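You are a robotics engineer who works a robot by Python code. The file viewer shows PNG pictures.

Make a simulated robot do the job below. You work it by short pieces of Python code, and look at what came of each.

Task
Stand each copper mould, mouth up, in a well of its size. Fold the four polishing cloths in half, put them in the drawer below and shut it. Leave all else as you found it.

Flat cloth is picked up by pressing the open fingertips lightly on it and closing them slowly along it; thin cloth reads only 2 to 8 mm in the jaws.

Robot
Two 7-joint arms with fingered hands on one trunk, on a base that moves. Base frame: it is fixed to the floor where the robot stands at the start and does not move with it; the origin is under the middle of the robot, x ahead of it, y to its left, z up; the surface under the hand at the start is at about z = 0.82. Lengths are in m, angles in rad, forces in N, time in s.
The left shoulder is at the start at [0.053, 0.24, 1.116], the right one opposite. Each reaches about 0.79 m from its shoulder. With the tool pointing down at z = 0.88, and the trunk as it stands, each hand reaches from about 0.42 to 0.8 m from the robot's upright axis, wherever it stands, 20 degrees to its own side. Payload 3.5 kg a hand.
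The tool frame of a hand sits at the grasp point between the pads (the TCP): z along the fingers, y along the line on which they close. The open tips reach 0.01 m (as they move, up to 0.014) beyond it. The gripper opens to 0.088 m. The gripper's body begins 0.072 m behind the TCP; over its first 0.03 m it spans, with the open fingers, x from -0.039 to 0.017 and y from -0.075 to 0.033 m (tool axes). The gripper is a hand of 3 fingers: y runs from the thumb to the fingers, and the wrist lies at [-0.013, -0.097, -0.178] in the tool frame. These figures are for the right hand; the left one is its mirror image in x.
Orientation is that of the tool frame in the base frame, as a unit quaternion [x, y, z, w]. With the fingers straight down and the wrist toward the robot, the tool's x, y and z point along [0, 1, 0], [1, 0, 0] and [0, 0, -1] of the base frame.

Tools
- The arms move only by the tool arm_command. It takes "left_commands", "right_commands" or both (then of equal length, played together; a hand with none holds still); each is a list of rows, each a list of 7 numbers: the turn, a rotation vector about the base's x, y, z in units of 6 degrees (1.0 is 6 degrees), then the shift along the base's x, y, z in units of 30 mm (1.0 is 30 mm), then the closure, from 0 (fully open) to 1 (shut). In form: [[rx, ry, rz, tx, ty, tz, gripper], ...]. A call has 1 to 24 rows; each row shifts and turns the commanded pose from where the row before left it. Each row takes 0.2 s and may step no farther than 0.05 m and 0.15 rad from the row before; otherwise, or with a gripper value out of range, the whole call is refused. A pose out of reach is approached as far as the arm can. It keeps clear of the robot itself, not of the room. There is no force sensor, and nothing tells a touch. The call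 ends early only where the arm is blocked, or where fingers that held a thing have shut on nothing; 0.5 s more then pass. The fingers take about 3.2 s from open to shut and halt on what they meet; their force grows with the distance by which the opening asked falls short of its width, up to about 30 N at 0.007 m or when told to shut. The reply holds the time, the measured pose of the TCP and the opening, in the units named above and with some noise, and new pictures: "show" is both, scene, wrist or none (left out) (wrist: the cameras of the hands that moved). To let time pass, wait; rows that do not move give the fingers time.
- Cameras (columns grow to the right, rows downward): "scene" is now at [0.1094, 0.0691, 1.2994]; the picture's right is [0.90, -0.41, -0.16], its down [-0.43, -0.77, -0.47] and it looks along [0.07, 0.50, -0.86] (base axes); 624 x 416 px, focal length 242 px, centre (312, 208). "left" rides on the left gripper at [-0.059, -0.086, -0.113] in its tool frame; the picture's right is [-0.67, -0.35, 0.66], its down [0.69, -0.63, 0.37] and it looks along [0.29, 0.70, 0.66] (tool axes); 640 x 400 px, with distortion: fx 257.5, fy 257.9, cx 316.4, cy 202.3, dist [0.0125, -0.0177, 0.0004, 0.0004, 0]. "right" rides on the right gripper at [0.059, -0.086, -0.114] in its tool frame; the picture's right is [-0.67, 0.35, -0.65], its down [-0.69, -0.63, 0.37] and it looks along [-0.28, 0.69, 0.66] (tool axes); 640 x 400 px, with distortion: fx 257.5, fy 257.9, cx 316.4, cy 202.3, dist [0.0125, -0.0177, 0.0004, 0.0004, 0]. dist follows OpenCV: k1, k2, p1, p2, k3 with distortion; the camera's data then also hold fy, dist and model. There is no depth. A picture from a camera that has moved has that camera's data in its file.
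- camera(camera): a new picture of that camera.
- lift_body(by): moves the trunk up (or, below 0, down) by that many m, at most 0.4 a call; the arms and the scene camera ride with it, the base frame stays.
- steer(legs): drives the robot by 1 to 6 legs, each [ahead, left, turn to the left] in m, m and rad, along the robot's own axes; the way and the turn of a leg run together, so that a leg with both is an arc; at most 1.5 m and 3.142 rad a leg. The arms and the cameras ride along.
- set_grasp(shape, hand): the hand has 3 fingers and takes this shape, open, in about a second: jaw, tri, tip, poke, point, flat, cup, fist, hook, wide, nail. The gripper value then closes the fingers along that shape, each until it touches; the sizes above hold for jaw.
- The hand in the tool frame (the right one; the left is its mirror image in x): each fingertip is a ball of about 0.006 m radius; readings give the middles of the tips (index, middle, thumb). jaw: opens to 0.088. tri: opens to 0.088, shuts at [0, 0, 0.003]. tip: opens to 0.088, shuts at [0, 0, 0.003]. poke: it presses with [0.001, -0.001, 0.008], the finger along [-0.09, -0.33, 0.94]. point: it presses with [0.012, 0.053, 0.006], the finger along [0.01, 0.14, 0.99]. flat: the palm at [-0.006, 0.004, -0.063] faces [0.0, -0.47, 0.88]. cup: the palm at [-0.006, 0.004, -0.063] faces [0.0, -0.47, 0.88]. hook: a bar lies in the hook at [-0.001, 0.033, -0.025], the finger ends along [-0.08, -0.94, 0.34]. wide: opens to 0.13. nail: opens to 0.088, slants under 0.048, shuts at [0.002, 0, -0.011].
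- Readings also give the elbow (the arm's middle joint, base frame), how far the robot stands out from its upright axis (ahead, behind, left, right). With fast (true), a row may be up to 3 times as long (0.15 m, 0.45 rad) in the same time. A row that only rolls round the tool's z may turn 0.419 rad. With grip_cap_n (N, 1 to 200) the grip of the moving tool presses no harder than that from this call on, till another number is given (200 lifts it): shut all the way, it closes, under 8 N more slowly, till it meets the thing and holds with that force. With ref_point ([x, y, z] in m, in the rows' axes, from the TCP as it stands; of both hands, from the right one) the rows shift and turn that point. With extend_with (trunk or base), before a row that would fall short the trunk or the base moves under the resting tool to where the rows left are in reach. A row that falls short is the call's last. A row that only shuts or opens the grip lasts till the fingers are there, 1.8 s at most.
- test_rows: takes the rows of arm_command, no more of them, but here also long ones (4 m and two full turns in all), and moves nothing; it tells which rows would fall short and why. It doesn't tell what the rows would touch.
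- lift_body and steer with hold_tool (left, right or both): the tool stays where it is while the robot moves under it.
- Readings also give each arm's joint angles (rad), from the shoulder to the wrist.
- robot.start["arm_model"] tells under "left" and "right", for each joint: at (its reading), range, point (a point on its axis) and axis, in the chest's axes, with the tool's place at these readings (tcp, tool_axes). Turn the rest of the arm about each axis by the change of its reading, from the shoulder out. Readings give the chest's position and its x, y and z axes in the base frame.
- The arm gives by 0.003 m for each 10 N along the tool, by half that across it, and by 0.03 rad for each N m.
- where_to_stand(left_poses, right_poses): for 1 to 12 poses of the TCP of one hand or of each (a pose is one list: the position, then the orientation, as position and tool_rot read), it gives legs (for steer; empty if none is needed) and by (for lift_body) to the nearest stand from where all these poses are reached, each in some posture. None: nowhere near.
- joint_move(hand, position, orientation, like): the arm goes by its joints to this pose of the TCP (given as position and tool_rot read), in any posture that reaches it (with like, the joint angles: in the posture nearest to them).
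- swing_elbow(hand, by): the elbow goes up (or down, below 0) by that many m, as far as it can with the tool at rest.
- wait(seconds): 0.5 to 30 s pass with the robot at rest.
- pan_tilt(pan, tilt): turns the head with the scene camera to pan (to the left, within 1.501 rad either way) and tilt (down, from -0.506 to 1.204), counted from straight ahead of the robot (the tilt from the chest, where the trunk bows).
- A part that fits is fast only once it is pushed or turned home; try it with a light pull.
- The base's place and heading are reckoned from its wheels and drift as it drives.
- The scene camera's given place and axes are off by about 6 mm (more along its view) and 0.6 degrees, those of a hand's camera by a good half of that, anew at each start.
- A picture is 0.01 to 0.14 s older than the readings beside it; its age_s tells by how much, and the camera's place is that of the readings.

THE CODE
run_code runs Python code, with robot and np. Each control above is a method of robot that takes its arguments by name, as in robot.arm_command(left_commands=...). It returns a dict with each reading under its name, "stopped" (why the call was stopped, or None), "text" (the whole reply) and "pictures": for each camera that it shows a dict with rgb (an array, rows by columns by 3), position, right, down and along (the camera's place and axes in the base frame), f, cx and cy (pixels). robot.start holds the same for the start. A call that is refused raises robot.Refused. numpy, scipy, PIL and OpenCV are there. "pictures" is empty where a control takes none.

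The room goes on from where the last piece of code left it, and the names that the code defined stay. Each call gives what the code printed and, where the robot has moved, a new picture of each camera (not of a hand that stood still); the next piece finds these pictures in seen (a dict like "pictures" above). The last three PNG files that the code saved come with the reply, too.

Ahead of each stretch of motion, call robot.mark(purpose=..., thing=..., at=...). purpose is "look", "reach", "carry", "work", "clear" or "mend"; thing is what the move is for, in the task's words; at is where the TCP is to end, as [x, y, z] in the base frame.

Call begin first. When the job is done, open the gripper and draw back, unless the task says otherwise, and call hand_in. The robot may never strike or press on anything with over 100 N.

Request:
begin()

```text
The code runs in /workdir/runs/start0.
time: 0.0
left_position: [0.3584, 0.4318, 0.8397]
left_tool_rot: [0.707, 0.708, -0.002, 0.001]
left_grip_width: 0.0876
left_shape: jaw
left_fingertips: [[-0.0043, 0.0492, 0.001], [0.0093, 0.0505, 0.0024], [-0.0001, -0.05, 0.0007]]
left_joint angles: [-0.52, 1.293, 0.396, 2.251, 1.227, -1.019, 0.815]
left_elbow: [-0.011, 0.53, 1.062]
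right_position: [0.4673, 0.0341, 0.9148]
right_tool_rot: [0.707, 0.707, -0.001, 0.0]
right_grip_width: 0.0876
right_shape: jaw
right_fingertips: [[0.0049, 0.0489, 0.0018], [-0.0091, 0.0497, 0.0029], [-0.0002, -0.0493, 0.0013]]
right_joint angles: [2.03, 0.546, -1.74, 1.934, -2.492, 1.508, -1.607]
right_elbow: [0.375, -0.238, 1.222]
trunk travel left (down, up): [-0.196, 0.258]
robot x, y, heading: [0.0004, -0.0017, 0.001]
stands out: [0.53, 0.23, 0.6, 0.31]
chest position: [0.0258, 0.0019, 1.1179]
chest axes: [[0.984, -0.0003, -0.178], [0.0, 1.0, -0.0017], [0.178, 0.0017, 0.984]]
head pan, tilt: [1.15, 0.993]
at 0 s; pictures: scene, right, left
```

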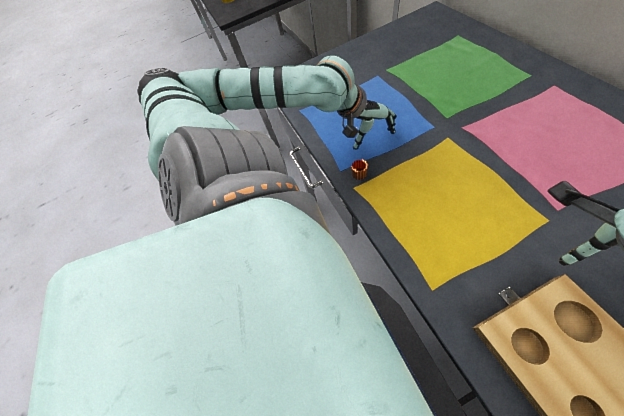

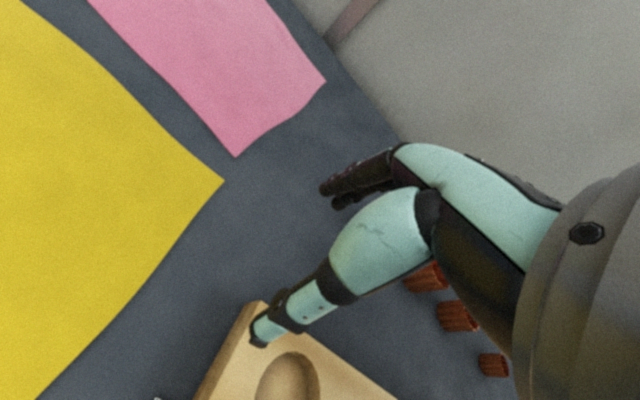

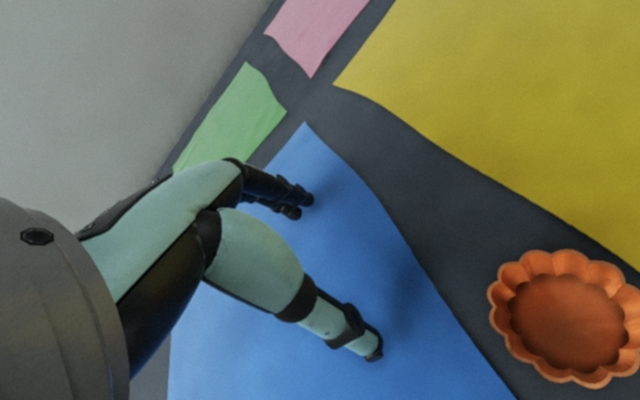

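```python
import numpy as np, cv2
from PIL import Image
s=robot.start
for k,v in s.items():
    if k=='pictures':
        for c,p in v.items():
            print(c,{kk:(vv if kk!='rgb' else vv.shape) for kk,vv in p.items()})
    elif k!='text': print(k,v)
def save(p,name,scale=2,crop=None):
    im=Image.fromarray(p['rgb'] if isinstance(p,dict) else p)
    if crop: im=im.crop(crop)
    im=im.resize((int(im.width*scale),int(im.height*scale)),Image.BICUBIC); im.save(name)
save(s['pictures']['scene'],'a.png',2.5)
print([m for m in dir(robot) if not m.startswith('_')])
```

```text
stopped None
time 0.0
left_position [0.3584, 0.4318, 0.8397]
left_tool_rot [0.707, 0.708, -0.002, 0.001]
left_grip_width 0.0876
left_shape jaw
left_fingertips [[-0.0043, 0.0492, 0.001], [0.0093, 0.0505, 0.0024], [-0.0001, -0.05, 0.0007]]
left_joint angles [-0.52, 1.293, 0.396, 2.251, 1.227, -1.019, 0.815]
left_elbow [-0.011, 0.53, 1.062]
right_position [0.4673, 0.0341, 0.9148]
right_tool_rot [0.707, 0.707, -0.001, 0.0]
right_grip_width 0.0876
right_shape jaw
right_fingertips [[0.0049, 0.0489, 0.0018], [-0.0091, 0.0497, 0.0029], [-0.0002, -0.0493, 0.0013]]
right_joint angles [2.03, 0.546, -1.74, 1.934, -2.492, 1.508, -1.607]
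right_elbow [0.375, -0.238, 1.222]
trunk travel left (down, up) [-0.196, 0.258]
robot x, y, heading [0.0004, -0.0017, 0.001]
stands out [0.53, 0.23, 0.6, 0.31]
chest position [0.0258, 0.0019, 1.1179]
chest axes [[0.984, -0.0003, -0.178], [0.0, 1.0, -0.0017], [0.178, 0.0017, 0.984]]
head pan, tilt [1.15, 0.993]
scene {'position': array([0.1094, 0.0691, 1.2994]), 'right': array([ 0.898 , -0.4091, -0.1617]), 'down': array([-0.4342, -0.7654, -0.4749]), 'along': array([ 0.0705,  0.4967, -0.865 ]), 'f': 242.5, 'cx': 312.0, 'cy': 208.0, 'age_s': 0.027, 'rgb': (416, 624, 3)}
right {'position': array([0.3816, 0.0936, 1.0284]), 'right': array([ 0.3501, -0.6689,  0.6557]), 'down': array([-0.6296, -0.6864, -0.364 ]), 'along': array([ 0.6936, -0.2854, -0.6615]), 'f': 257.5, 'cx': 316.4, 'cy': 202.3, 'fy': 257.9, 'dist': array([ 0.0125, -0.0177,  0.0004,  0.0004,  0.    ]), 'model': 'radial', 'age_s': 0.041, 'rgb': (400, 640, 3)}
left {'position': array([0.2725, 0.3745, 0.9533]), 'right': array([-0.3477, -0.672 , -0.6539]), 'down': array([-0.6306,  0.6837, -0.3673]), 'along': array([ 0.6939,  0.2846, -0.6615]), 'f': 257.5, 'cx': 316.4, 'cy': 202.3, 'fy': 257.9, 'dist': array([ 0.0125, -0.0177,  0.0004,  0.0004,  0.    ]), 'model': 'radial', 'age_s': 0.029, 'rgb': (400, 640, 3)}
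arm_model {'left': {'at': [-0.52063, 1.29346, 0.39619, 2.25165, 1.22609, -1.01962, 0.81542], 'range': [[-1.15192, 2.96706], [-0.40143, 2.56563], [-2.56563, 2.56563], [0.03491, 2.51327], [-2.86234, 2.86234], [-2.86234, 2.86234], [-3.00197, 3.00197]], 'point': [[0.037, 0.1711, 0.0011], [0.0271, 0.2377, 0.0037], [0.0025, 0.3227, -0.0147], [-0.0269, 0.5283, -0.0607], [0.0685, 0.5179, -0.0629], [0.2469, 0.4413, -0.0539], [0.2873, 0.4413, -0.0912]], 'axis': [[0.001, -0.9548, -0.2971], [0.8686, 0.1481, -0.4728], [0.2713, -0.9407, 0.2038], [-0.0473, -0.2245, -0.9733], [-0.9177, 0.3945, -0.0464], [-0.7943, -0.5946, -0.1249], [-0.7353, -0.0013, 0.6778]], 'slides': [False, False, False, False, False, False, False], 'tcp': [0.3741, 0.4288, -0.2115], 'tool_axes': [[-0.0013, 1.0, 0.0006], [0.9838, 0.0011, 0.1794], [0.1793, 0.0008, -0.9838]]}, 'right': {'at': [2.02912, 0.54646, -1.74079, 1.93382, -2.4932, 1.50831, -1.60762], 'range': [[-1.15192, 2.96706], [-0.40143, 2.56563], [-2.56563, 2.56563], [0.03491, 2.51327], [-2.86234, 2.86234], [-2.86234, 2.86234], [-3.00197, 3.00197]], 'point': [[0.0371, -0.1749, 0.0005], [0.0549, -0.2339, 0.0279], [0.1334, -0.2435, 0.0716], [0.3249, -0.2401, 0.1643], [0.348, -0.1532, 0.1307], [0.3409, 0.0177, 0.0384], [0.3813, 0.0179, 0.0011]], 'axis': [[-0.0004, -0.9558, 0.2939], [0.4446, -0.2634, -0.8561], [0.8686, -0.1069, 0.4839], [-0.4011, 0.4219, 0.8131], [-0.0364, 0.8796, -0.4743], [-0.22, 0.0338, -0.9749], [0.7344, 0.0021, -0.6787]], 'slides': [False, False, False, False, False, False, False], 'tcp': [0.4679, 0.0309, -0.1193], 'tool_axes': [[-0.0008, 1.0, 0.0022], [0.984, 0.0004, 0.1781], [0.1781, 0.0023, -0.984]]}}
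['Refused', 'start']
at 0 s; pictures: a.png
```

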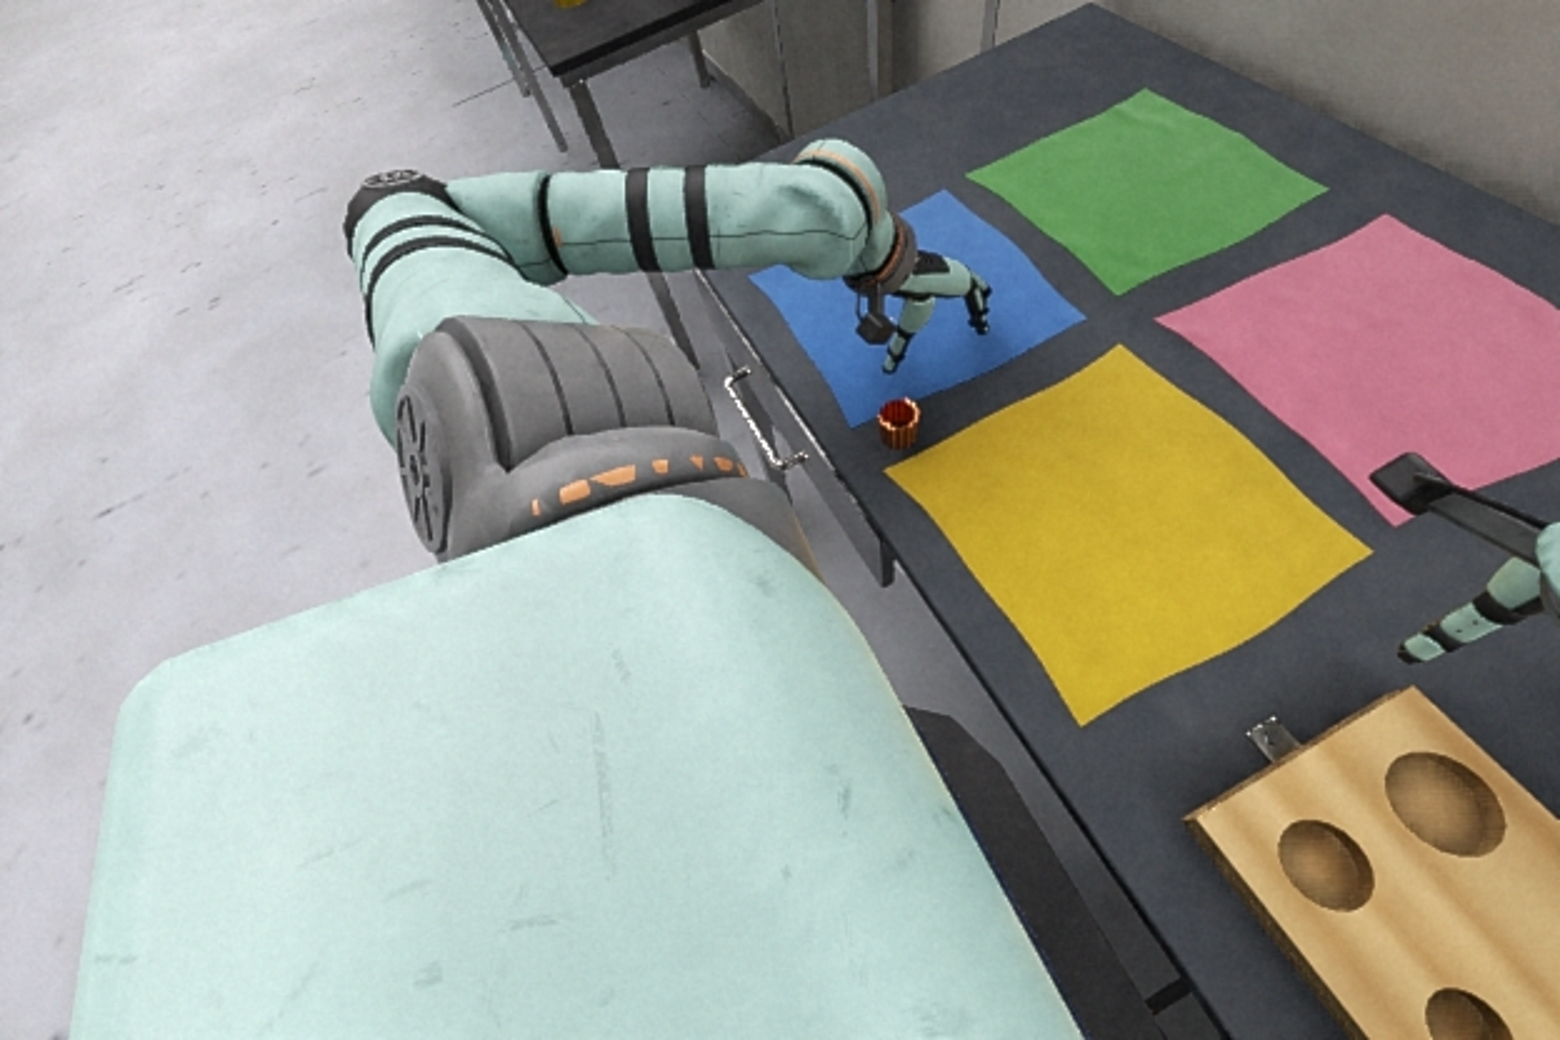

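```python
P0=s['pictures']
robot.mark(purpose="look",thing="copper moulds and wells",at=[0.4673,0.0341,0.9148])
r=robot.pan_tilt(pan=-0.35,tilt=0.85)
P1=r['pictures']['scene']
print(r['text'])
save(P1,'a.png',2.5)
```

```text
time: 2.0
left_position: [0.3585, 0.4318, 0.8399]
left_tool_rot: [0.707, 0.708, -0.002, 0.001]
left_grip_width: 0.0876
left_shape: jaw
left_fingertips: [[-0.0043, 0.0492, 0.001], [0.0093, 0.0505, 0.0024], [-0.0001, -0.05, 0.0007]]
left_joint angles: [-0.522, 1.295, 0.398, 2.251, 1.229, -1.019, 0.815]
left_elbow: [-0.011, 0.53, 1.063]
right_position: [0.467, 0.0338, 0.9147]
right_tool_rot: [0.707, 0.707, -0.002, -0.001]
right_grip_width: 0.0876
right_shape: jaw
right_fingertips: [[0.0049, 0.0489, 0.0018], [-0.0091, 0.0497, 0.0029], [-0.0002, -0.0493, 0.0013]]
right_joint angles: [2.03, 0.546, -1.742, 1.934, -2.492, 1.508, -1.609]
right_elbow: [0.375, -0.238, 1.222]
trunk travel left (down, up): [-0.196, 0.258]
robot x, y, heading: [0.0004, -0.0017, 0.001]
stands out: [0.53, 0.23, 0.6, 0.31]
chest position: [0.0258, 0.0019, 1.1179]
chest axes: [[0.984, -0.0003, -0.178], [0.0, 1.0, -0.0017], [0.178, 0.0017, 0.984]]
head pan, tilt: [-0.351, 0.85]
at 2 s; pictures: scene, a.png
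```

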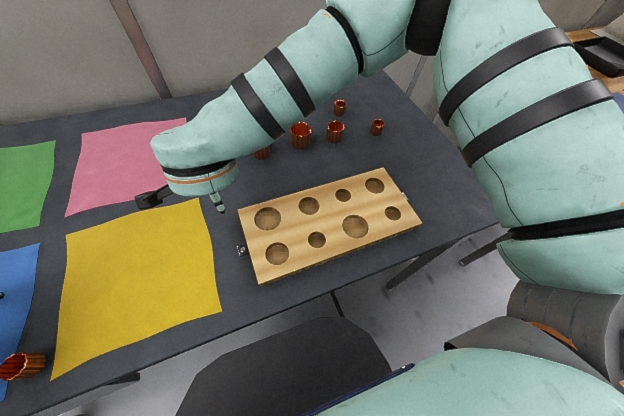

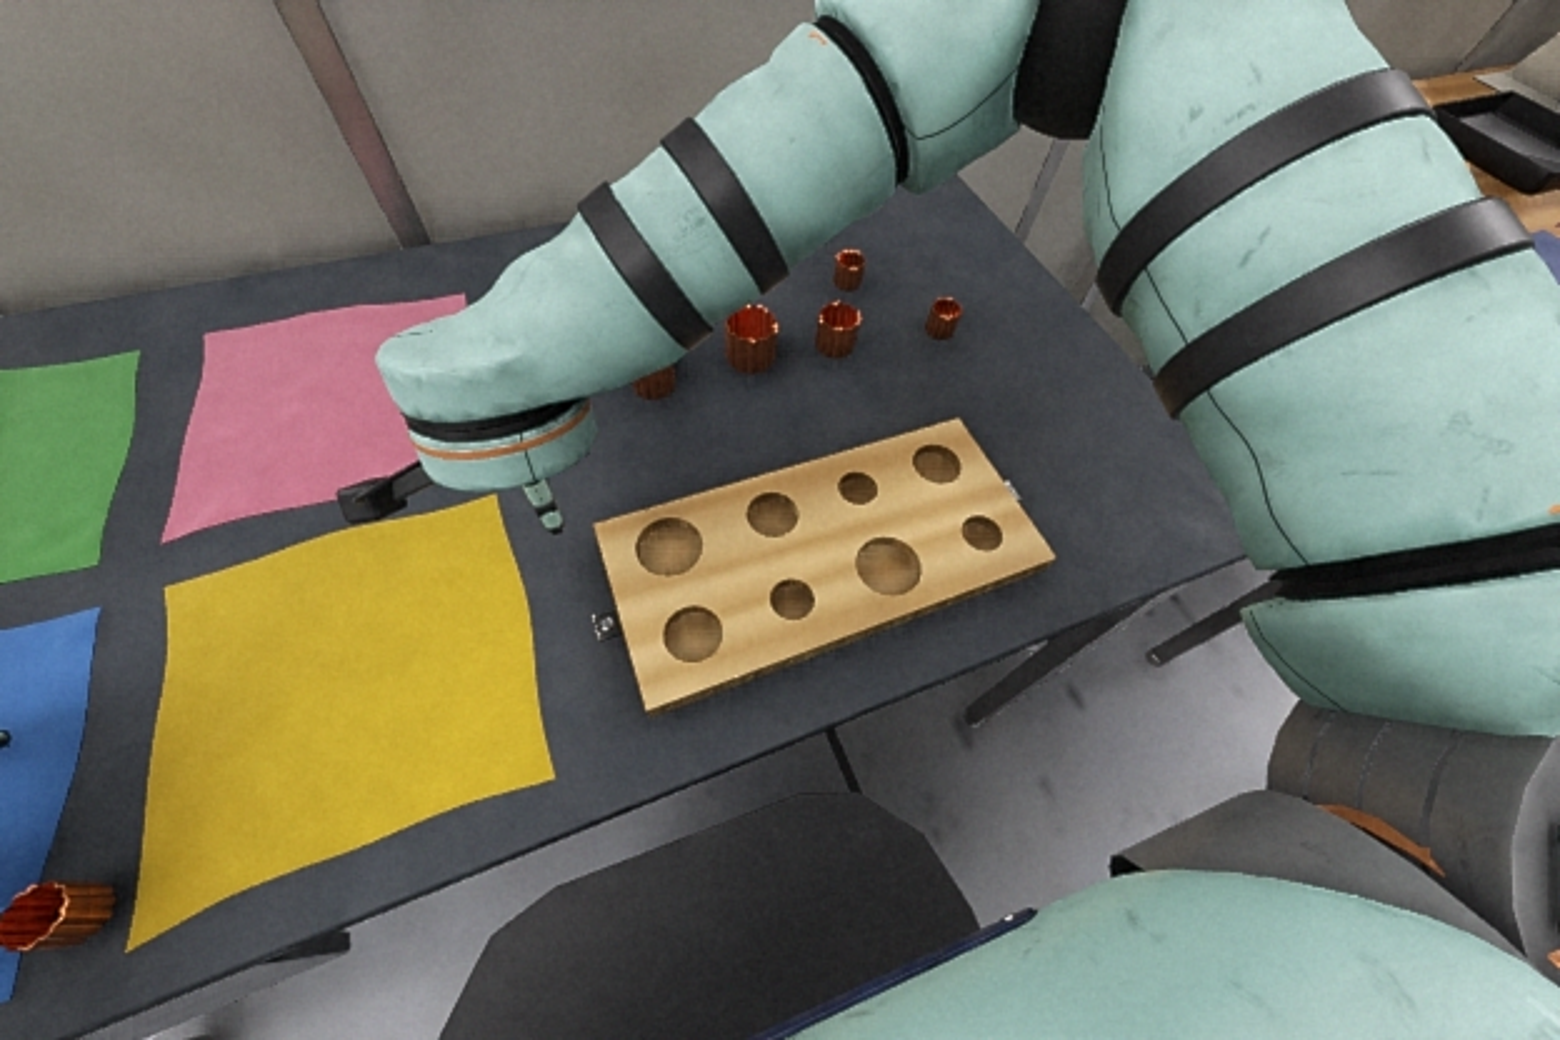

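```python
from scipy.spatial.transform import Rotation as Rot
def Kd(p):
    return np.array([[p['f'],0,p['cx']],[0,p.get('fy',p['f']),p['cy']],[0,0,1.]]), np.array(p.get('dist',np.zeros(5)),float)
def Rc(p): return np.array([p['right'],p['down'],p['along']],float)
def ray(p,u,v):
    K,d=Kd(p); x=cv2.undistortPoints(np.array([[[u,v]]],float),K,d)[0,0]
    w=Rc(p).T@np.array([x[0],x[1],1.]); return w/np.linalg.norm(w)
def hit(p,u,v,z=0.82):
    w=ray(p,u,v); o=np.array(p['position']); return o+w*(z-o[2])/w[2]
def proj(p,X):
    X=np.atleast_2d(np.array(X,float)); c=(X-np.array(p['position']))@Rc(p).T
    K,d=Kd(p); z=np.where(c[:,2]>1e-3,c[:,2],np.nan); x=c[:,0]/z; y=c[:,1]/z
    r2=x*x+y*y; k=1+d[0]*r2+d[1]*r2*r2+d[4]*r2**3
    xd=x*k+2*d[2]*x*y+d[3]*(r2+2*x*x); yd=y*k+d[2]*(r2+2*y*y)+2*d[3]*x*y
    bad=r2>3.5
    out=np.stack([K[0,0]*xd+K[0,2],K[1,1]*yd+K[1,2]],1); out[bad]=np.nan
    return out
def tri(obs):
    A=np.zeros((3,3));b=np.zeros(3)
    for p,u,v in obs:
        w=ray(p,u,v);M=np.eye(3)-np.outer(w,w);A+=M;b+=M@np.array(p['position'])
    X=np.linalg.solve(A,b); return X,[np.round(proj(p,X)[0]-[u,v],1) for p,u,v in obs]
def ortho(p,x0,x1,y0,y1,z=0.82,res=0.001,name=None,grid=0.05):
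    # image: up = +x, left = +y
    xs=np.arange(x1,x0,-res); ys=np.arange(y1,y0,-res)
    X,Y=np.meshgrid(xs,ys,indexing='ij')
    uv=proj(p,np.stack([X.ravel(),Y.ravel(),np.full(X.size,z)],1)); uv=np.nan_to_num(uv,nan=-10).astype(np.float32)
    im=cv2.remap(p['rgb'],uv[:,0].reshape(X.shape),uv[:,1].reshape(X.shape),cv2.INTER_CUBIC)
    raw=im.copy()
    if grid:
        ov=im.copy()
        for x in np.arange(np.ceil(x0/grid)*grid,x1,grid):
            i=int(round((x1-x)/res)); cv2.line(ov,(0,i),(im.shape[1],i),(255,255,255),1)
        for y in np.arange(np.ceil(y0/grid)*grid,y1,grid):
            j=int(round((y1-y)/res)); cv2.line(ov,(j,0),(j,im.shape[0]),(255,255,255),1)
        im=cv2.addWeighted(im,0.75,ov,0.25,0)
        for x in np.arange(np.ceil(x0/grid)*grid,x1,grid):
            i=int(round((x1-x)/res)); cv2.putText(im,'%.2f'%x,(2,i-2),0,0.4,(255,255,255),1)
        for y in np.arange(np.ceil(y0/grid)*grid,y1,grid):
            j=int(round((y1-y)/res)); cv2.putText(im,'%.2f'%y,(j+2,12),0,0.4,(255,255,255),1)
    if name: Image.fromarray(im).save(name)
    return raw
ortho(P0['scene'],0.1,0.95,-0.2,0.95,name='a.png')
ortho(P1,0.1,0.95,-0.65,0.55,name='b.png')
# triangulate cloth corners
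for a,b in [((1084,726),(555,778)),((885,470),(127,951)),((1121,345),(165,587)),((1372,551),(497,495)),((1155,319),(161,543)),((1386,214),(205,333)),((1086,319),(100,607)),((1184,819),(647,712)),((1413,686),(594,524))]:
    print(tri([(P0['scene'],a[0]/2.5-.3,a[1]/2.5-.3),(P1,b[0]/2.5-.3,b[1]/2.5-.3)]), hit(P1,b[0]/2.5-.3,b[1]/2.5-.3).round(3))
```

```text
(array([0.28138438, 0.08369352, 0.78442438]), [array([-0.4,  0.7]), array([-0.6, -0.6])]) [0.272 0.075 0.82 ]
(array([0.26656491, 0.36570331, 0.78150032]), [array([-0.3,  0.6]), array([-0.8, -0.6])]) [0.257 0.336 0.82 ]
(array([0.54790294, 0.37531209, 0.78618631]), [array([-0.1,  0.3]), array([-0.3, -0.2])]) [0.522 0.348 0.82 ]
(array([0.57434099, 0.09860961, 0.7715132 ]), [array([-0.4,  0.5]), array([-0.4, -0.4])]) [0.535 0.087 0.82 ]
(array([0.60132248, 0.38811349, 0.78215709]), [array([-0.2,  0.4]), array([-0.5, -0.3])]) [0.568 0.357 0.82 ]
(array([0.89531372, 0.3840101 , 0.77836679]), [array([-0.1,  0.1]), array([-0.2, -0.1])]) [0.836 0.351 0.82 ]
(array([0.54841222, 0.42812613, 0.77954849]), [array([-0.1,  0.3]), array([-0.4, -0.2])]) [0.517 0.392 0.82 ]
(array([0.30719749, 0.00388636, 0.7776124 ]), [array([ 0.4, -0.6]), array([0.4, 0.5])]) [0.296 0.002 0.82 ]
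(array([0.48930213, 0.00972993, 0.80180798]), [array([-0.1,  0.1]), array([-0.1, -0.1])]) [0.477 0.008 0.82 ]
at 2 s; pictures: a.png, b.png
```

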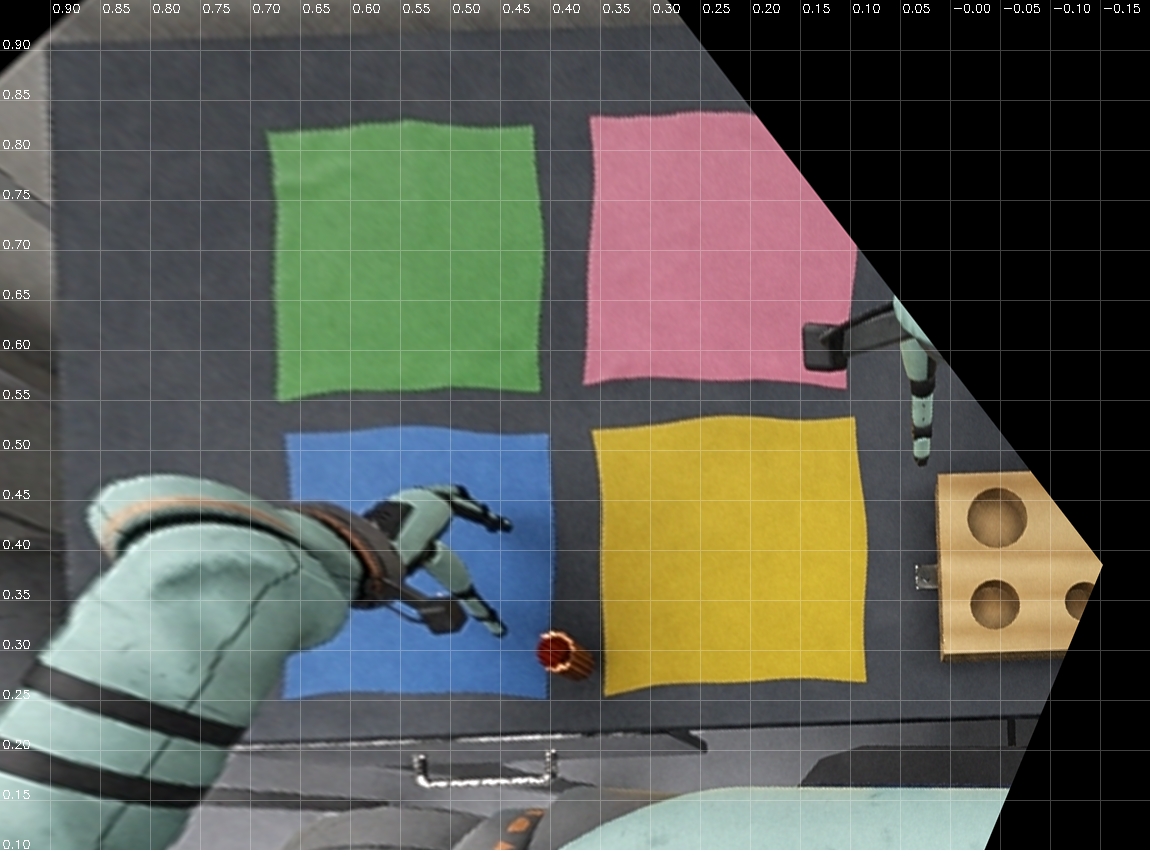

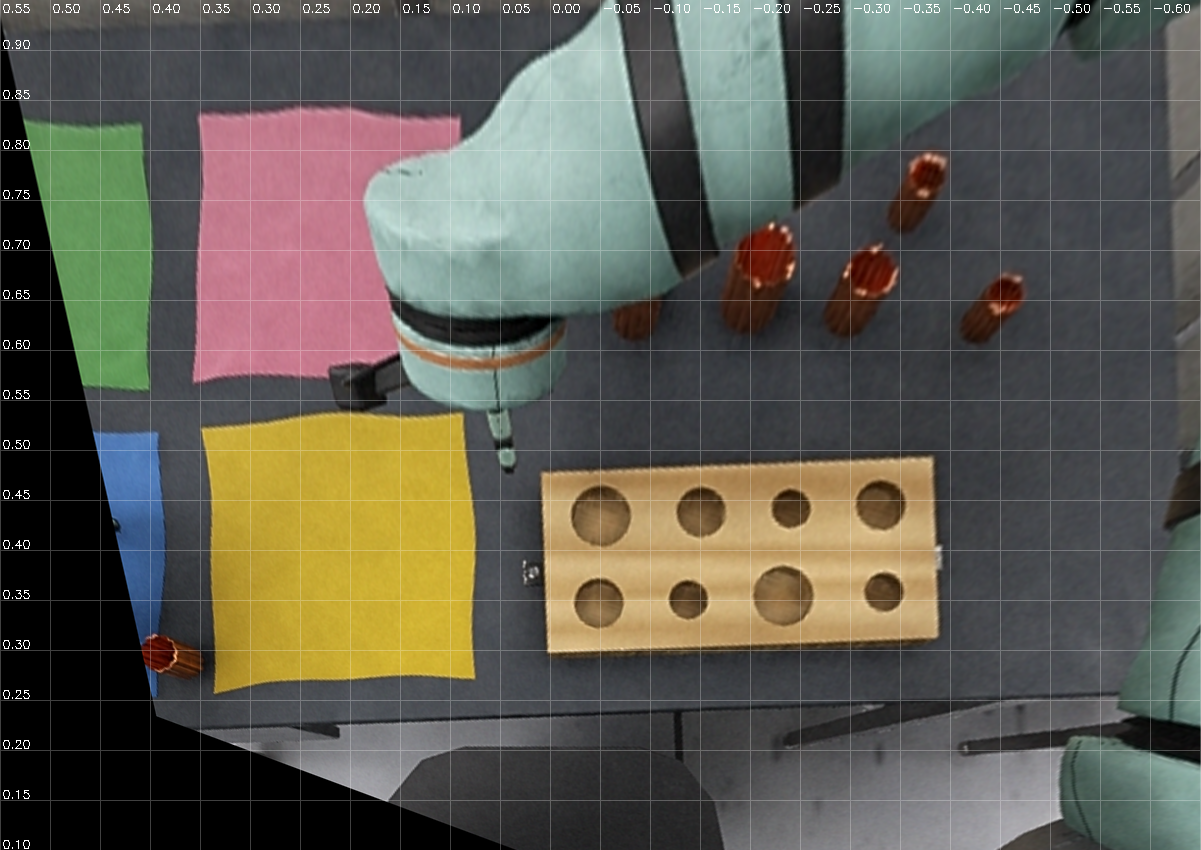

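```python
print(P1['position'],P1['along'])
S0=P0['scene'];L0=P0['left'];R0=P0['right']
f=lambda a:(a[0]/2.5-.3,a[1]/2.5-.3)
for nm,obs in [('y far left',[(S0,*f((1121,345))),(P1,*f((165,587))),(L0,333,84)]),
 ('blue far right',[(S0,*f((1086,319))),(P1,*f((100,607))),(L0,304,122)]),
 ('pink near left',[(S0,*f((1155,319))),(P1,*f((161,543))),(L0,311,79)]),
 ('y far right',[(S0,*f((1372,551))),(P1,*f((497,495))),(R0,224,181)]),
 ('pink near right',[(S0,*f((1396,526))),(R0,235,157)]),
 ('pink far right',[(P1,*f((464,294))),(R0,326,82)]),
 ]:
    X,e=tri(obs); print(nm,X.round(4),e)
ortho(L0,0.2,0.9,0.0,0.8,name='a.png')
ortho(R0,0.3,0.95,-0.5,0.4,name='b.png')
```

```text
[ 0.1578 -0.026   1.3022] [ 0.4766 -0.2286 -0.8488]
y far left [0.5264 0.3566 0.8124] [array([1. , 0.9]), array([-1.4,  0.7]), array([-1.1,  0.5])]
blue far right [0.5244 0.4042 0.8098] [array([1.2, 0.7]), array([-1.9,  0.7]), array([-0.3,  0.7])]
pink near left [0.5751 0.3672 0.811 ] [array([1.1, 1. ]), array([-1.7,  0.5]), array([-0.8,  0.5])]
y far right [0.5593 0.0964 0.7866] [array([-0.5,  1.4]), array([-0.8,  0.8]), array([ 2.8, -2.3])]
pink near right [0.5464 0.1036 0.8375] [array([-0.6, -0.4]), array([1. , 0.7])]
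pink far right [0.8519 0.0961 0.8069] [array([-0.9, -0.4]), array([0.1, 1.5])]
at 2 s; pictures: a.png, b.png
```

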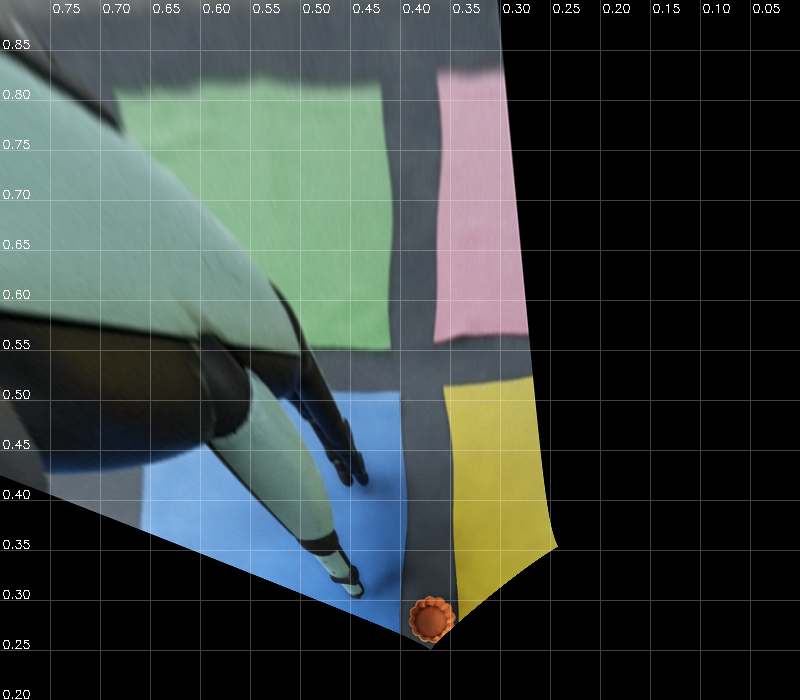

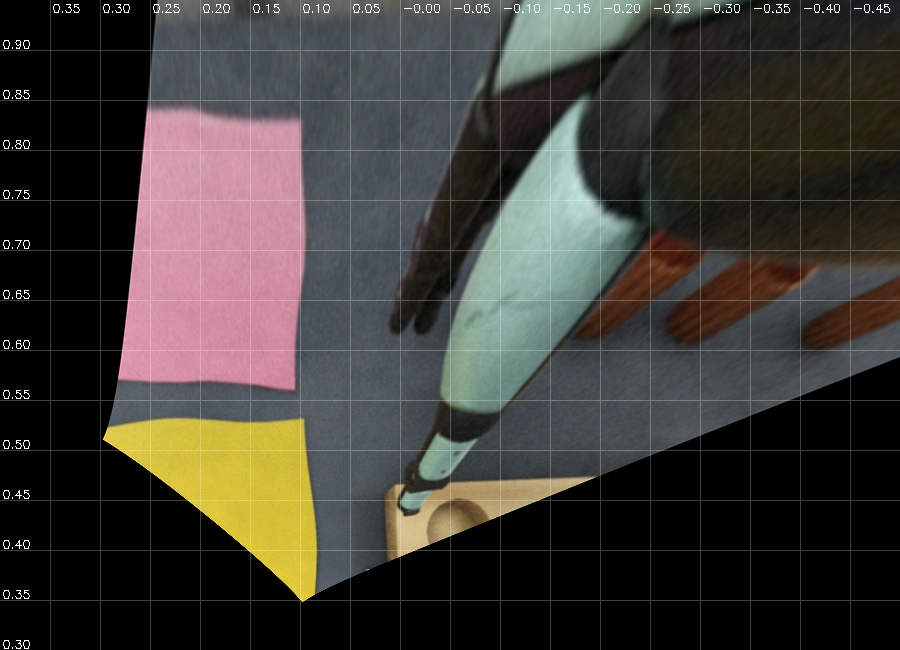

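```python
def avgpic(cam,n=6):
    ps=[robot.camera(camera=cam)['pictures'][cam] for i in range(n)]
    p=dict(ps[-1]); p['rgb']=np.mean([q['rgb'].astype(float) for q in ps],0).round().astype(np.uint8)
    for k in ['position','right','down','along']: p[k]=np.mean([q[k] for q in ps],0)
    return p
r=robot.camera(camera='scene'); print(r.keys(), r.get('time'))
P1=avgpic('scene',8); L0=avgpic('left',4); R0=avgpic('right',4)
print(robot.camera(camera='scene').get('time'))
save(P1,'a.png',7,(225,85,435,295))
save(P1,'b.png',10,(0,335,70,395))
save(L0,'c.png',5,(460,230,640,400))
```

```text
dict_keys(['stopped', 'text', 'taken', 'pictures']) None
None
at 2 s; pictures: a.png, b.png, c.png
```

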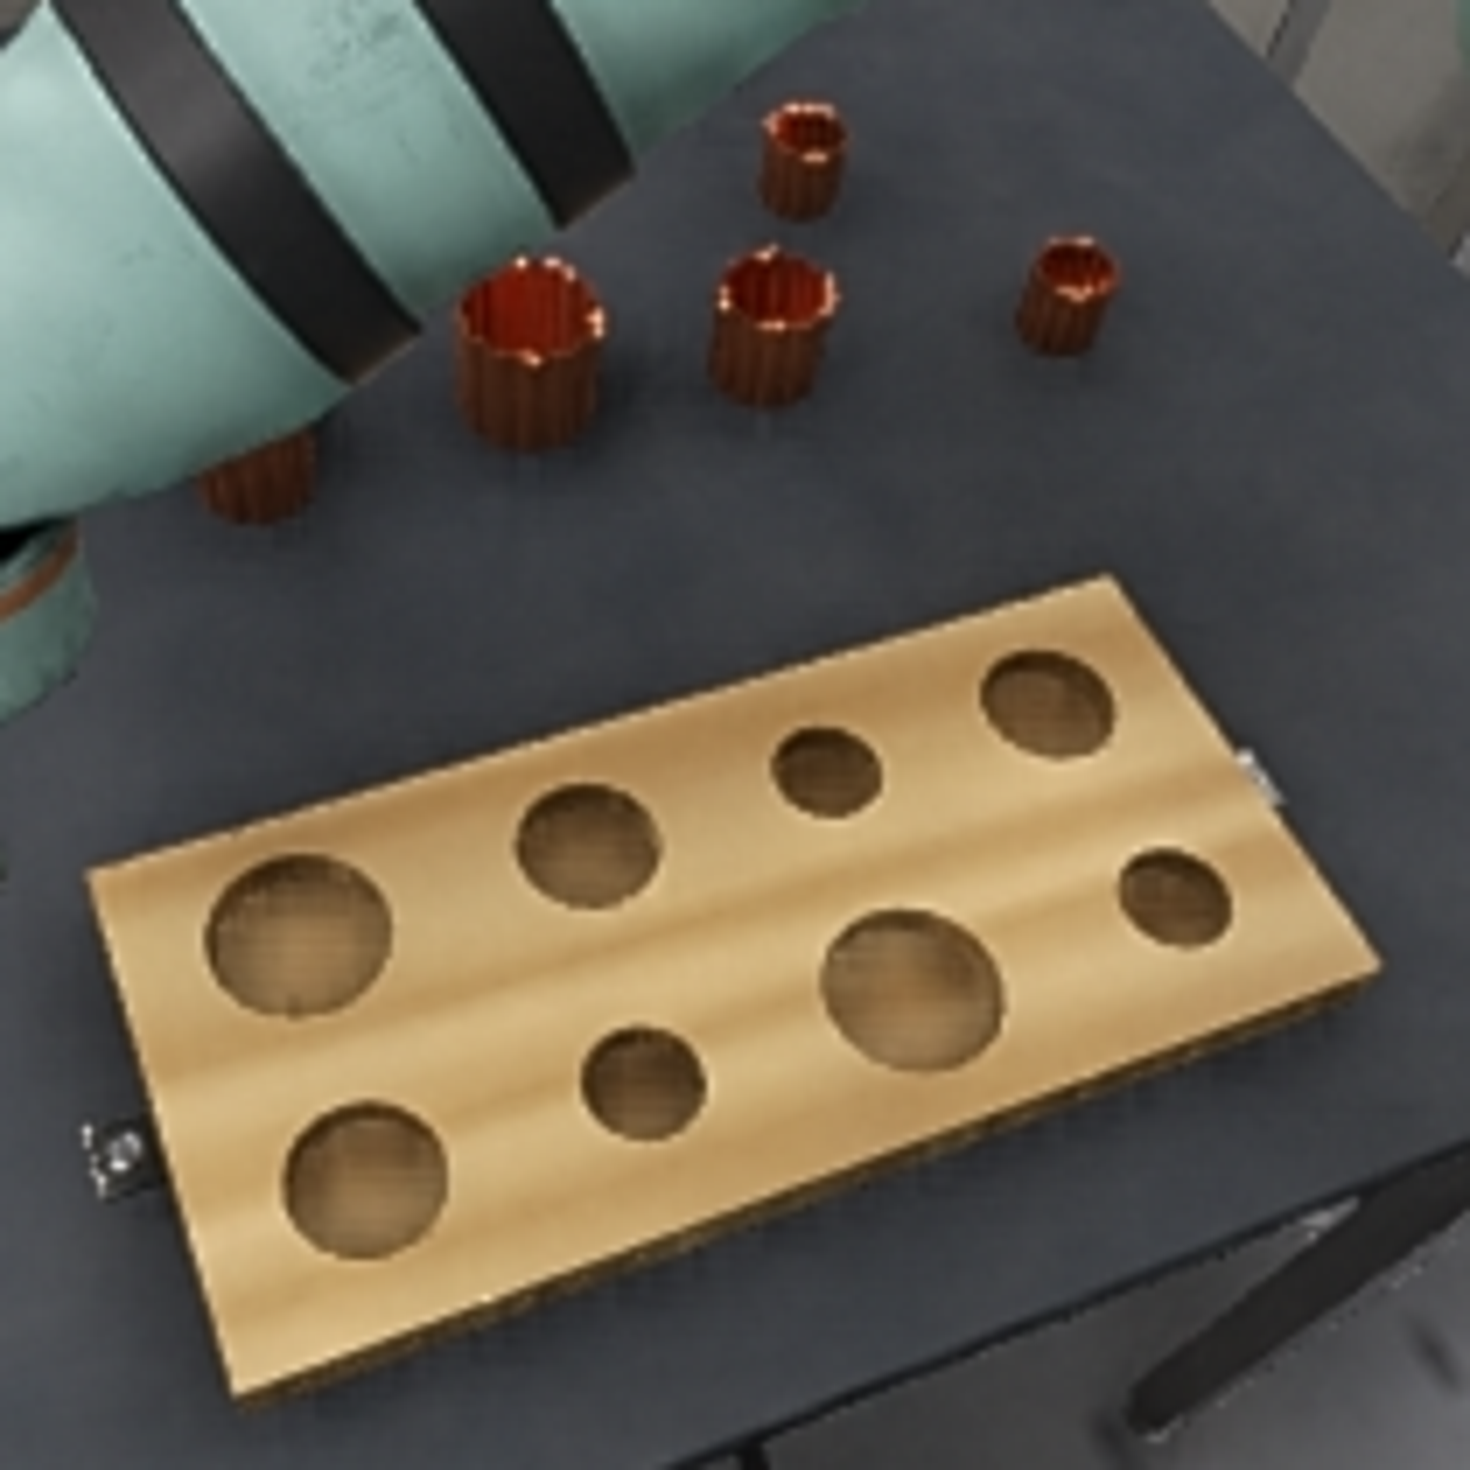

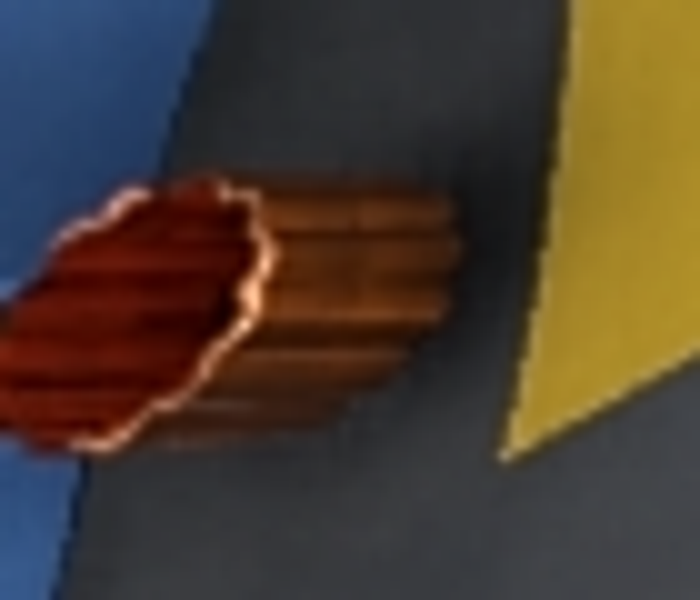

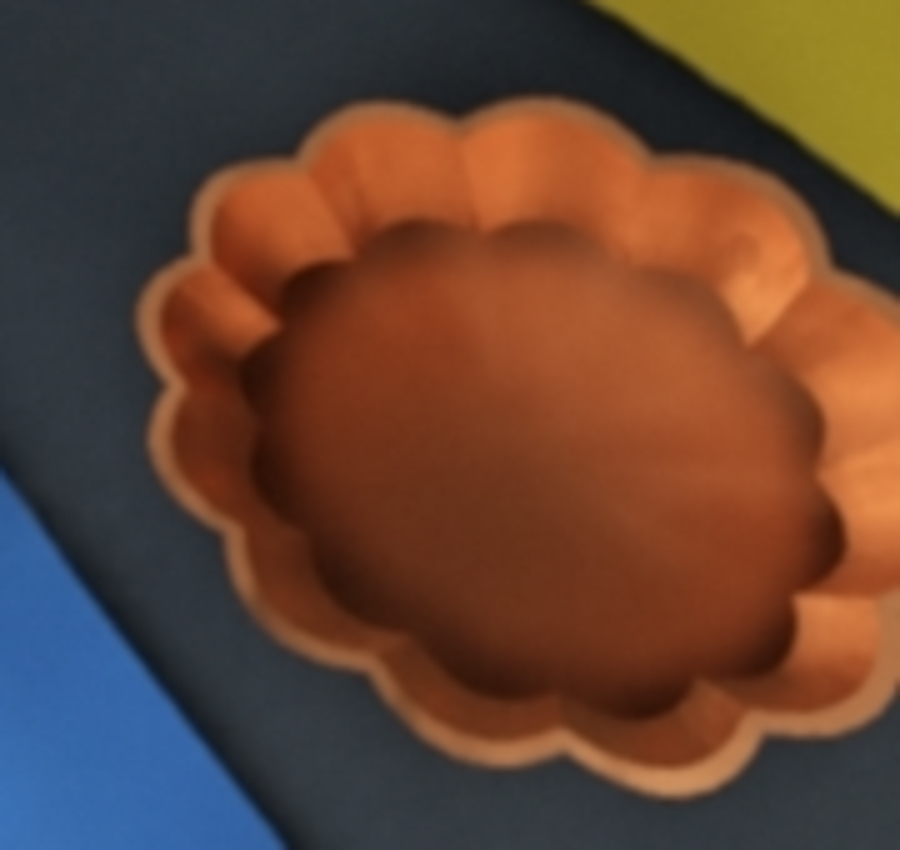

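```python
from scipy.optimize import least_squares
AM=robot.start['arm_model']
def fk(hand,q,full=False):
    m=AM[hand]; R=np.eye(3); t=np.zeros(3); pts=[]
    for i in range(7):
        a=np.array(m['axis'][i]); a=a/np.linalg.norm(a); p=np.array(m['point'][i])
        pts.append(R@p+t)
        Ri=Rot.from_rotvec(a*(q[i]-m['at'][i])).as_matrix()
        t=t+R@(p-Ri@p); R=R@Ri
    P=R@np.array(m['tcp'])+t; A=R@np.array(m['tool_axes']).T
    return (P,A,np.array(pts)) if full else (P,A)
ST=dict(robot.start)
def upd(r):
    for k,v in r.items():
        if k not in('pictures','text') and v is not None: ST[k]=v
    return r
def chest(st=None):
    st=st or ST; return np.array(st['chest position']),np.array(st['chest axes']).T
def fkw(hand,q,ch=None):
    c,C=ch or chest(); P,A,pts=fk(hand,q,True); return c+C@P,C@A,pts@C.T+c
def Rdown(yaw=0,pitch=0,roll=0):
    # yaw (deg): direction of tool y (thumb->fingers) about z; pitch>0: fingers tip forward
    B=np.array([[0,1,0],[1,0,0],[0,0,-1.]]).T
    return Rot.from_euler('z',yaw,degrees=True).as_matrix()@Rot.from_euler('y',-pitch,degrees=True).as_matrix()@Rot.from_euler('x',roll,degrees=True).as_matrix()@B
def ik(hand,P,A,q0,ch=None,w=0.002):
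    rg=np.array(AM[hand]['range']); q0=np.clip(q0,rg[:,0]+.03,rg[:,1]-.03)
    def f(q):
        p,a,_=fkw(hand,q,ch); return np.r_[p-P,0.2*Rot.from_matrix(a@A.T).as_rotvec(),w*(q-q0)]
    s_=least_squares(f,q0,bounds=(rg[:,0]+.02,rg[:,1]-.02),max_nfev=60); e=f(s_.x)
    return s_.x,np.linalg.norm(e[:3]),np.linalg.norm(e[3:6])/0.2
for h in('left','right'):
    p,a,pts=fkw(h,ST[h+'_joint angles']); print(h,p.round(4),ST[h+'_position']); print(pts.round(3))
qL=np.array(ST['left_joint angles']);qR=np.array(ST['right_joint angles'])
# wells
Zb=0.84
for u,v in [(298,935),(588,846),(826,771),(1047,704),(365,1180),(643,1083),(912,990),(1175,897)]:
    print(hit(P1,225+u/7-.43,85+v/7-.43,Zb).round(3))
print(robot.test_rows(right_commands=[[0,0,0,5,-3,0,0]])['text'])
```

```text
left [0.3564 0.4302 0.8425] [0.3584, 0.4318, 0.8397]
[[ 0.062  0.173  1.112]
 [ 0.053  0.24   1.116]
 [ 0.026  0.325  1.102]
 [-0.011  0.53   1.062]
 [ 0.082  0.52   1.043]
 [ 0.259  0.443  1.02 ]
 [ 0.292  0.443  0.976]]
right [0.4647 0.0329 0.9175] [0.4673, 0.0341, 0.9148]
[[ 0.062 -0.173  1.112]
 [ 0.085 -0.232  1.136]
 [ 0.17  -0.241  1.165]
 [ 0.375 -0.238  1.222]
 [ 0.391 -0.151  1.185]
 [ 0.368  0.02   1.095]
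 [ 0.401  0.02   1.051]]
[ 0.422 -0.049  0.84 ]
[ 0.426 -0.145  0.84 ]
[ 0.43  -0.231  0.84 ]
[ 0.433 -0.317  0.84 ]
[ 0.339 -0.047  0.84 ]
[ 0.342 -0.133  0.84 ]
[ 0.346 -0.224  0.84 ]
[ 0.35  -0.321  0.84 ]
every row is in reach
right fingertips at the last pose, as now bent (base frame): [[0.665, -0.052, 0.914], [0.666, -0.066, 0.913], [0.566, -0.057, 0.915]]
at 2 s; pictures: scene
```

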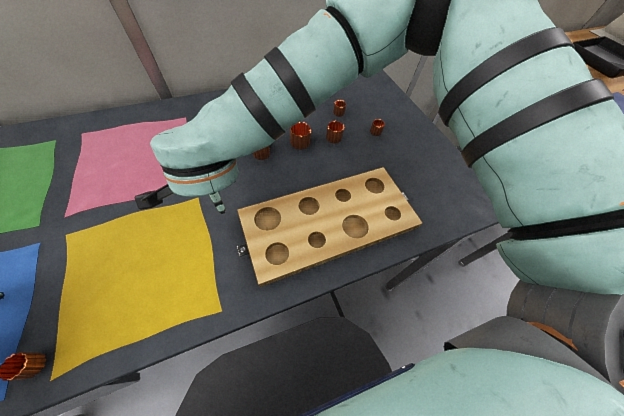

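```python
def cur(hand):
    return np.array(ST[hand+'_position'],float),Rot.from_quat(ST[hand+'_tool_rot']).as_matrix()
def longrows(hand,poses,g=0.0,start=None):
    p,A=start or cur(hand); rows=[]
    for P,B in poses:
        rv=Rot.from_matrix(B@A.T).as_rotvec()
        rows.append([*(np.degrees(rv)/6),*((np.array(P)-p)/0.03),g]); p,A=np.array(P,float),B
    return [[float(x) for x in r] for r in rows]
def test(hand,poses):
    r=robot.test_rows(**{hand+'_commands':longrows(hand,poses)}); return r['text']
W={'L1':(0.422,-0.049),'M1':(0.426,-0.145),'S1':(0.43,-0.231),'M2':(0.433,-0.317),'M3':(0.339,-0.047),'S2':(0.342,-0.133),'L2':(0.346,-0.224),'S3':(0.35,-0.321)}
Mo={'a':(0.63,-0.08),'b':(0.64,-0.2),'c':(0.63,-0.3),'d':(0.62,-0.425),'e':(0.735,-0.355),'f':(0.735,-0.24),'g':(0.735,-0.12)}
for yaw in (0,25,50):
    print('yaw',yaw)
    for k,xy in {**Mo,**W}.items():
        t=test('right',[((0.55,-0.1,0.93),Rdown(yaw)),((*xy,0.92),Rdown(yaw)),((*xy,0.845),Rdown(yaw))])
        print(k,t.split('\n')[0][:200])
```

```text
yaw 0
a every row is in reach
b every row is in reach
c every row is in reach
d every row is in reach
e right hand would fall short: row 2, 3 (row 2: joint 7 at its end (1 is at the shoulder); short by 0.022 m and 0.0 rad; another posture of the arm reaches the last pose; with extend_with the robot look
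f every row is in reach
g every row is in reach
L1 every row is in reach
M1 right hand would fall short: row 3 (row 3: joint 5 at its end (1 is at the shoulder); short by 0.011 m and 0.0 rad; another posture of the arm reaches the last pose; with extend_with the robot looks f
S1 right hand would fall short: row 3 (row 3: joint 5 at its end (1 is at the shoulder); short by 0.022 m and 0.0 rad; another posture of the arm reaches the last pose; with extend_with the robot looks f
M2 every row is in reach
M3 every row is in reach
S2 right hand would fall short: row 2, 3 (row 2: joint 4 at its end (1 is at the shoulder); short by 0.051 m and 0.0 rad; the last pose is in reach with the trunk moved by 0.05 m; with extend_with the ro
L2 right hand would fall short: row 2, 3 (row 2: joint 4 at its end (1 is at the shoulder); short by 0.079 m and 0.0 rad; the last pose is in reach with the trunk moved by 0.05 m; with extend_with the ro
S3 right hand would fall short: row 2, 3 (row 2: joint 3, 4 at its end (1 is at the shoulder); short by 0.087 m and 0.0 rad; another posture of the arm reaches the last pose; with extend_with the robot l
yaw 25
a every row is in reach
b every row is in reach
c right hand would fall short: row 2, 3 (row 2: joint 7 at its end (1 is at the shoulder); short by 0.043 m and 0.0 rad; another posture of the arm reaches the last pose; with extend_with the robot look
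d right hand would fall short: row 2, 3 (row 2: joint 7 at its end (1 is at the shoulder); short by 0.146 m and 0.0 rad; another posture of the arm reaches the last pose; with extend_with the robot look
e right hand would fall short: row 2, 3 (row 2: joint 7 at its end (1 is at the shoulder); short by 0.159 m and 0.0 rad; the last pose is in reach with the trunk moved by -0.1 m; with extend_with the ro
f right hand would fall short: row 2, 3 (row 2: joint 7 at its end (1 is at the shoulder); short by 0.086 m and 0.0 rad; another posture of the arm reaches the last pose; with extend_with the robot look
g right hand would fall short: row 2, 3 (row 2: joint 7 at its end (1 is at the shoulder); short by 0.039 m and 0.0 rad; another posture of the arm reaches the last pose; with extend_with the robot look
L1 every row is in reach
M1 every row is in reach
S1 every row is in reach
M2 every row is in reach
M3 right hand would fall short: row 2, 3 (row 2: joint 4 at its end (1 is at the shoulder); short by 0.029 m and 0.0 rad; another posture of the arm reaches the last pose; with extend_with the robot look
S2 right hand would fall short: row 2, 3 (row 2: joint 4 at its end (1 is at the shoulder); short by 0.051 m and 0.0 rad; the last pose is in reach with the trunk moved by 0.05 m; with extend_with the ro
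L2 right hand would fall short: row 2, 3 (row 2: joint 4 at its end (1 is at the shoulder); short by 0.067 m and 0.0 rad; another posture of the arm reaches the last pose; with extend_with the robot look
S3 every row is in reach
yaw 50
a every row is in reach
b every row is in reach
c every row is in reach
d right hand would fall short: row 2 (row 2: joint 3, 5 at its end (1 is at the shoulder); short by 0.274 m and 0.017 rad; another posture of the arm reaches the last pose; with extend_with the robot lo
e right hand would fall short: row 2, 3 (row 2: the arm is stretched; short by 0.05 m and 0.0 rad; the last pose is in reach with the trunk moved by -0.1 m; with extend_with the robot looks for a place 
f right hand would fall short: row 2, 3 (row 2: the arm is stretched; short by 0.015 m and 0.0 rad; the last pose is in reach with the trunk moved by -0.15 m; with extend_with the robot looks for a plac
g right hand would fall short: row 2, 3 (row 2: joint 3 at its end (1 is at the shoulder); short by 0.008 m and 0.0 rad; the last pose is in reach with the trunk moved by -0.15 m; with extend_with the r
L1 every row is in reach
M1 every row is in reach
S1 right hand would fall short: row 2, 3 (row 2: joint 3, 5 at its end (1 is at the shoulder); short by 0.135 m and 0.017 rad; another posture of the arm reaches the last pose; with extend_with the robot
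M2 right hand would fall short: row 2, 3 (row 2: joint 3, 5 at its end (1 is at the shoulder); short by 0.211 m and 0.0 rad; another posture of the arm reaches the last pose; with extend_with the robot l
M3 right hand would fall short: row 2, 3 (row 2: joint 4 at its end (1 is at the shoulder); short by 0.01 m and 0.0 rad; another posture of the arm reaches the last pose; with extend_with the robot looks
S2 right hand would fall short: row 2, 3 (row 2: joint 4 at its end (1 is at the shoulder); short by 0.026 m and 0.0 rad; another posture of the arm reaches the last pose; with extend_with the robot look
L2 right hand would fall short: row 2 (row 2: joint 3, 5 at its end (1 is at the shoulder); short by 0.192 m and 0.0 rad; another posture of the arm reaches the last pose; with extend_with the robot look
S3 right hand would fall short: row 2, 3 (row 2: joint 3, 5 at its end (1 is at the shoulder); short by 0.26 m and 0.0 rad; another posture of the arm reaches the last pose; with extend_with the robot lo
at 2 s; pictures: scene
```

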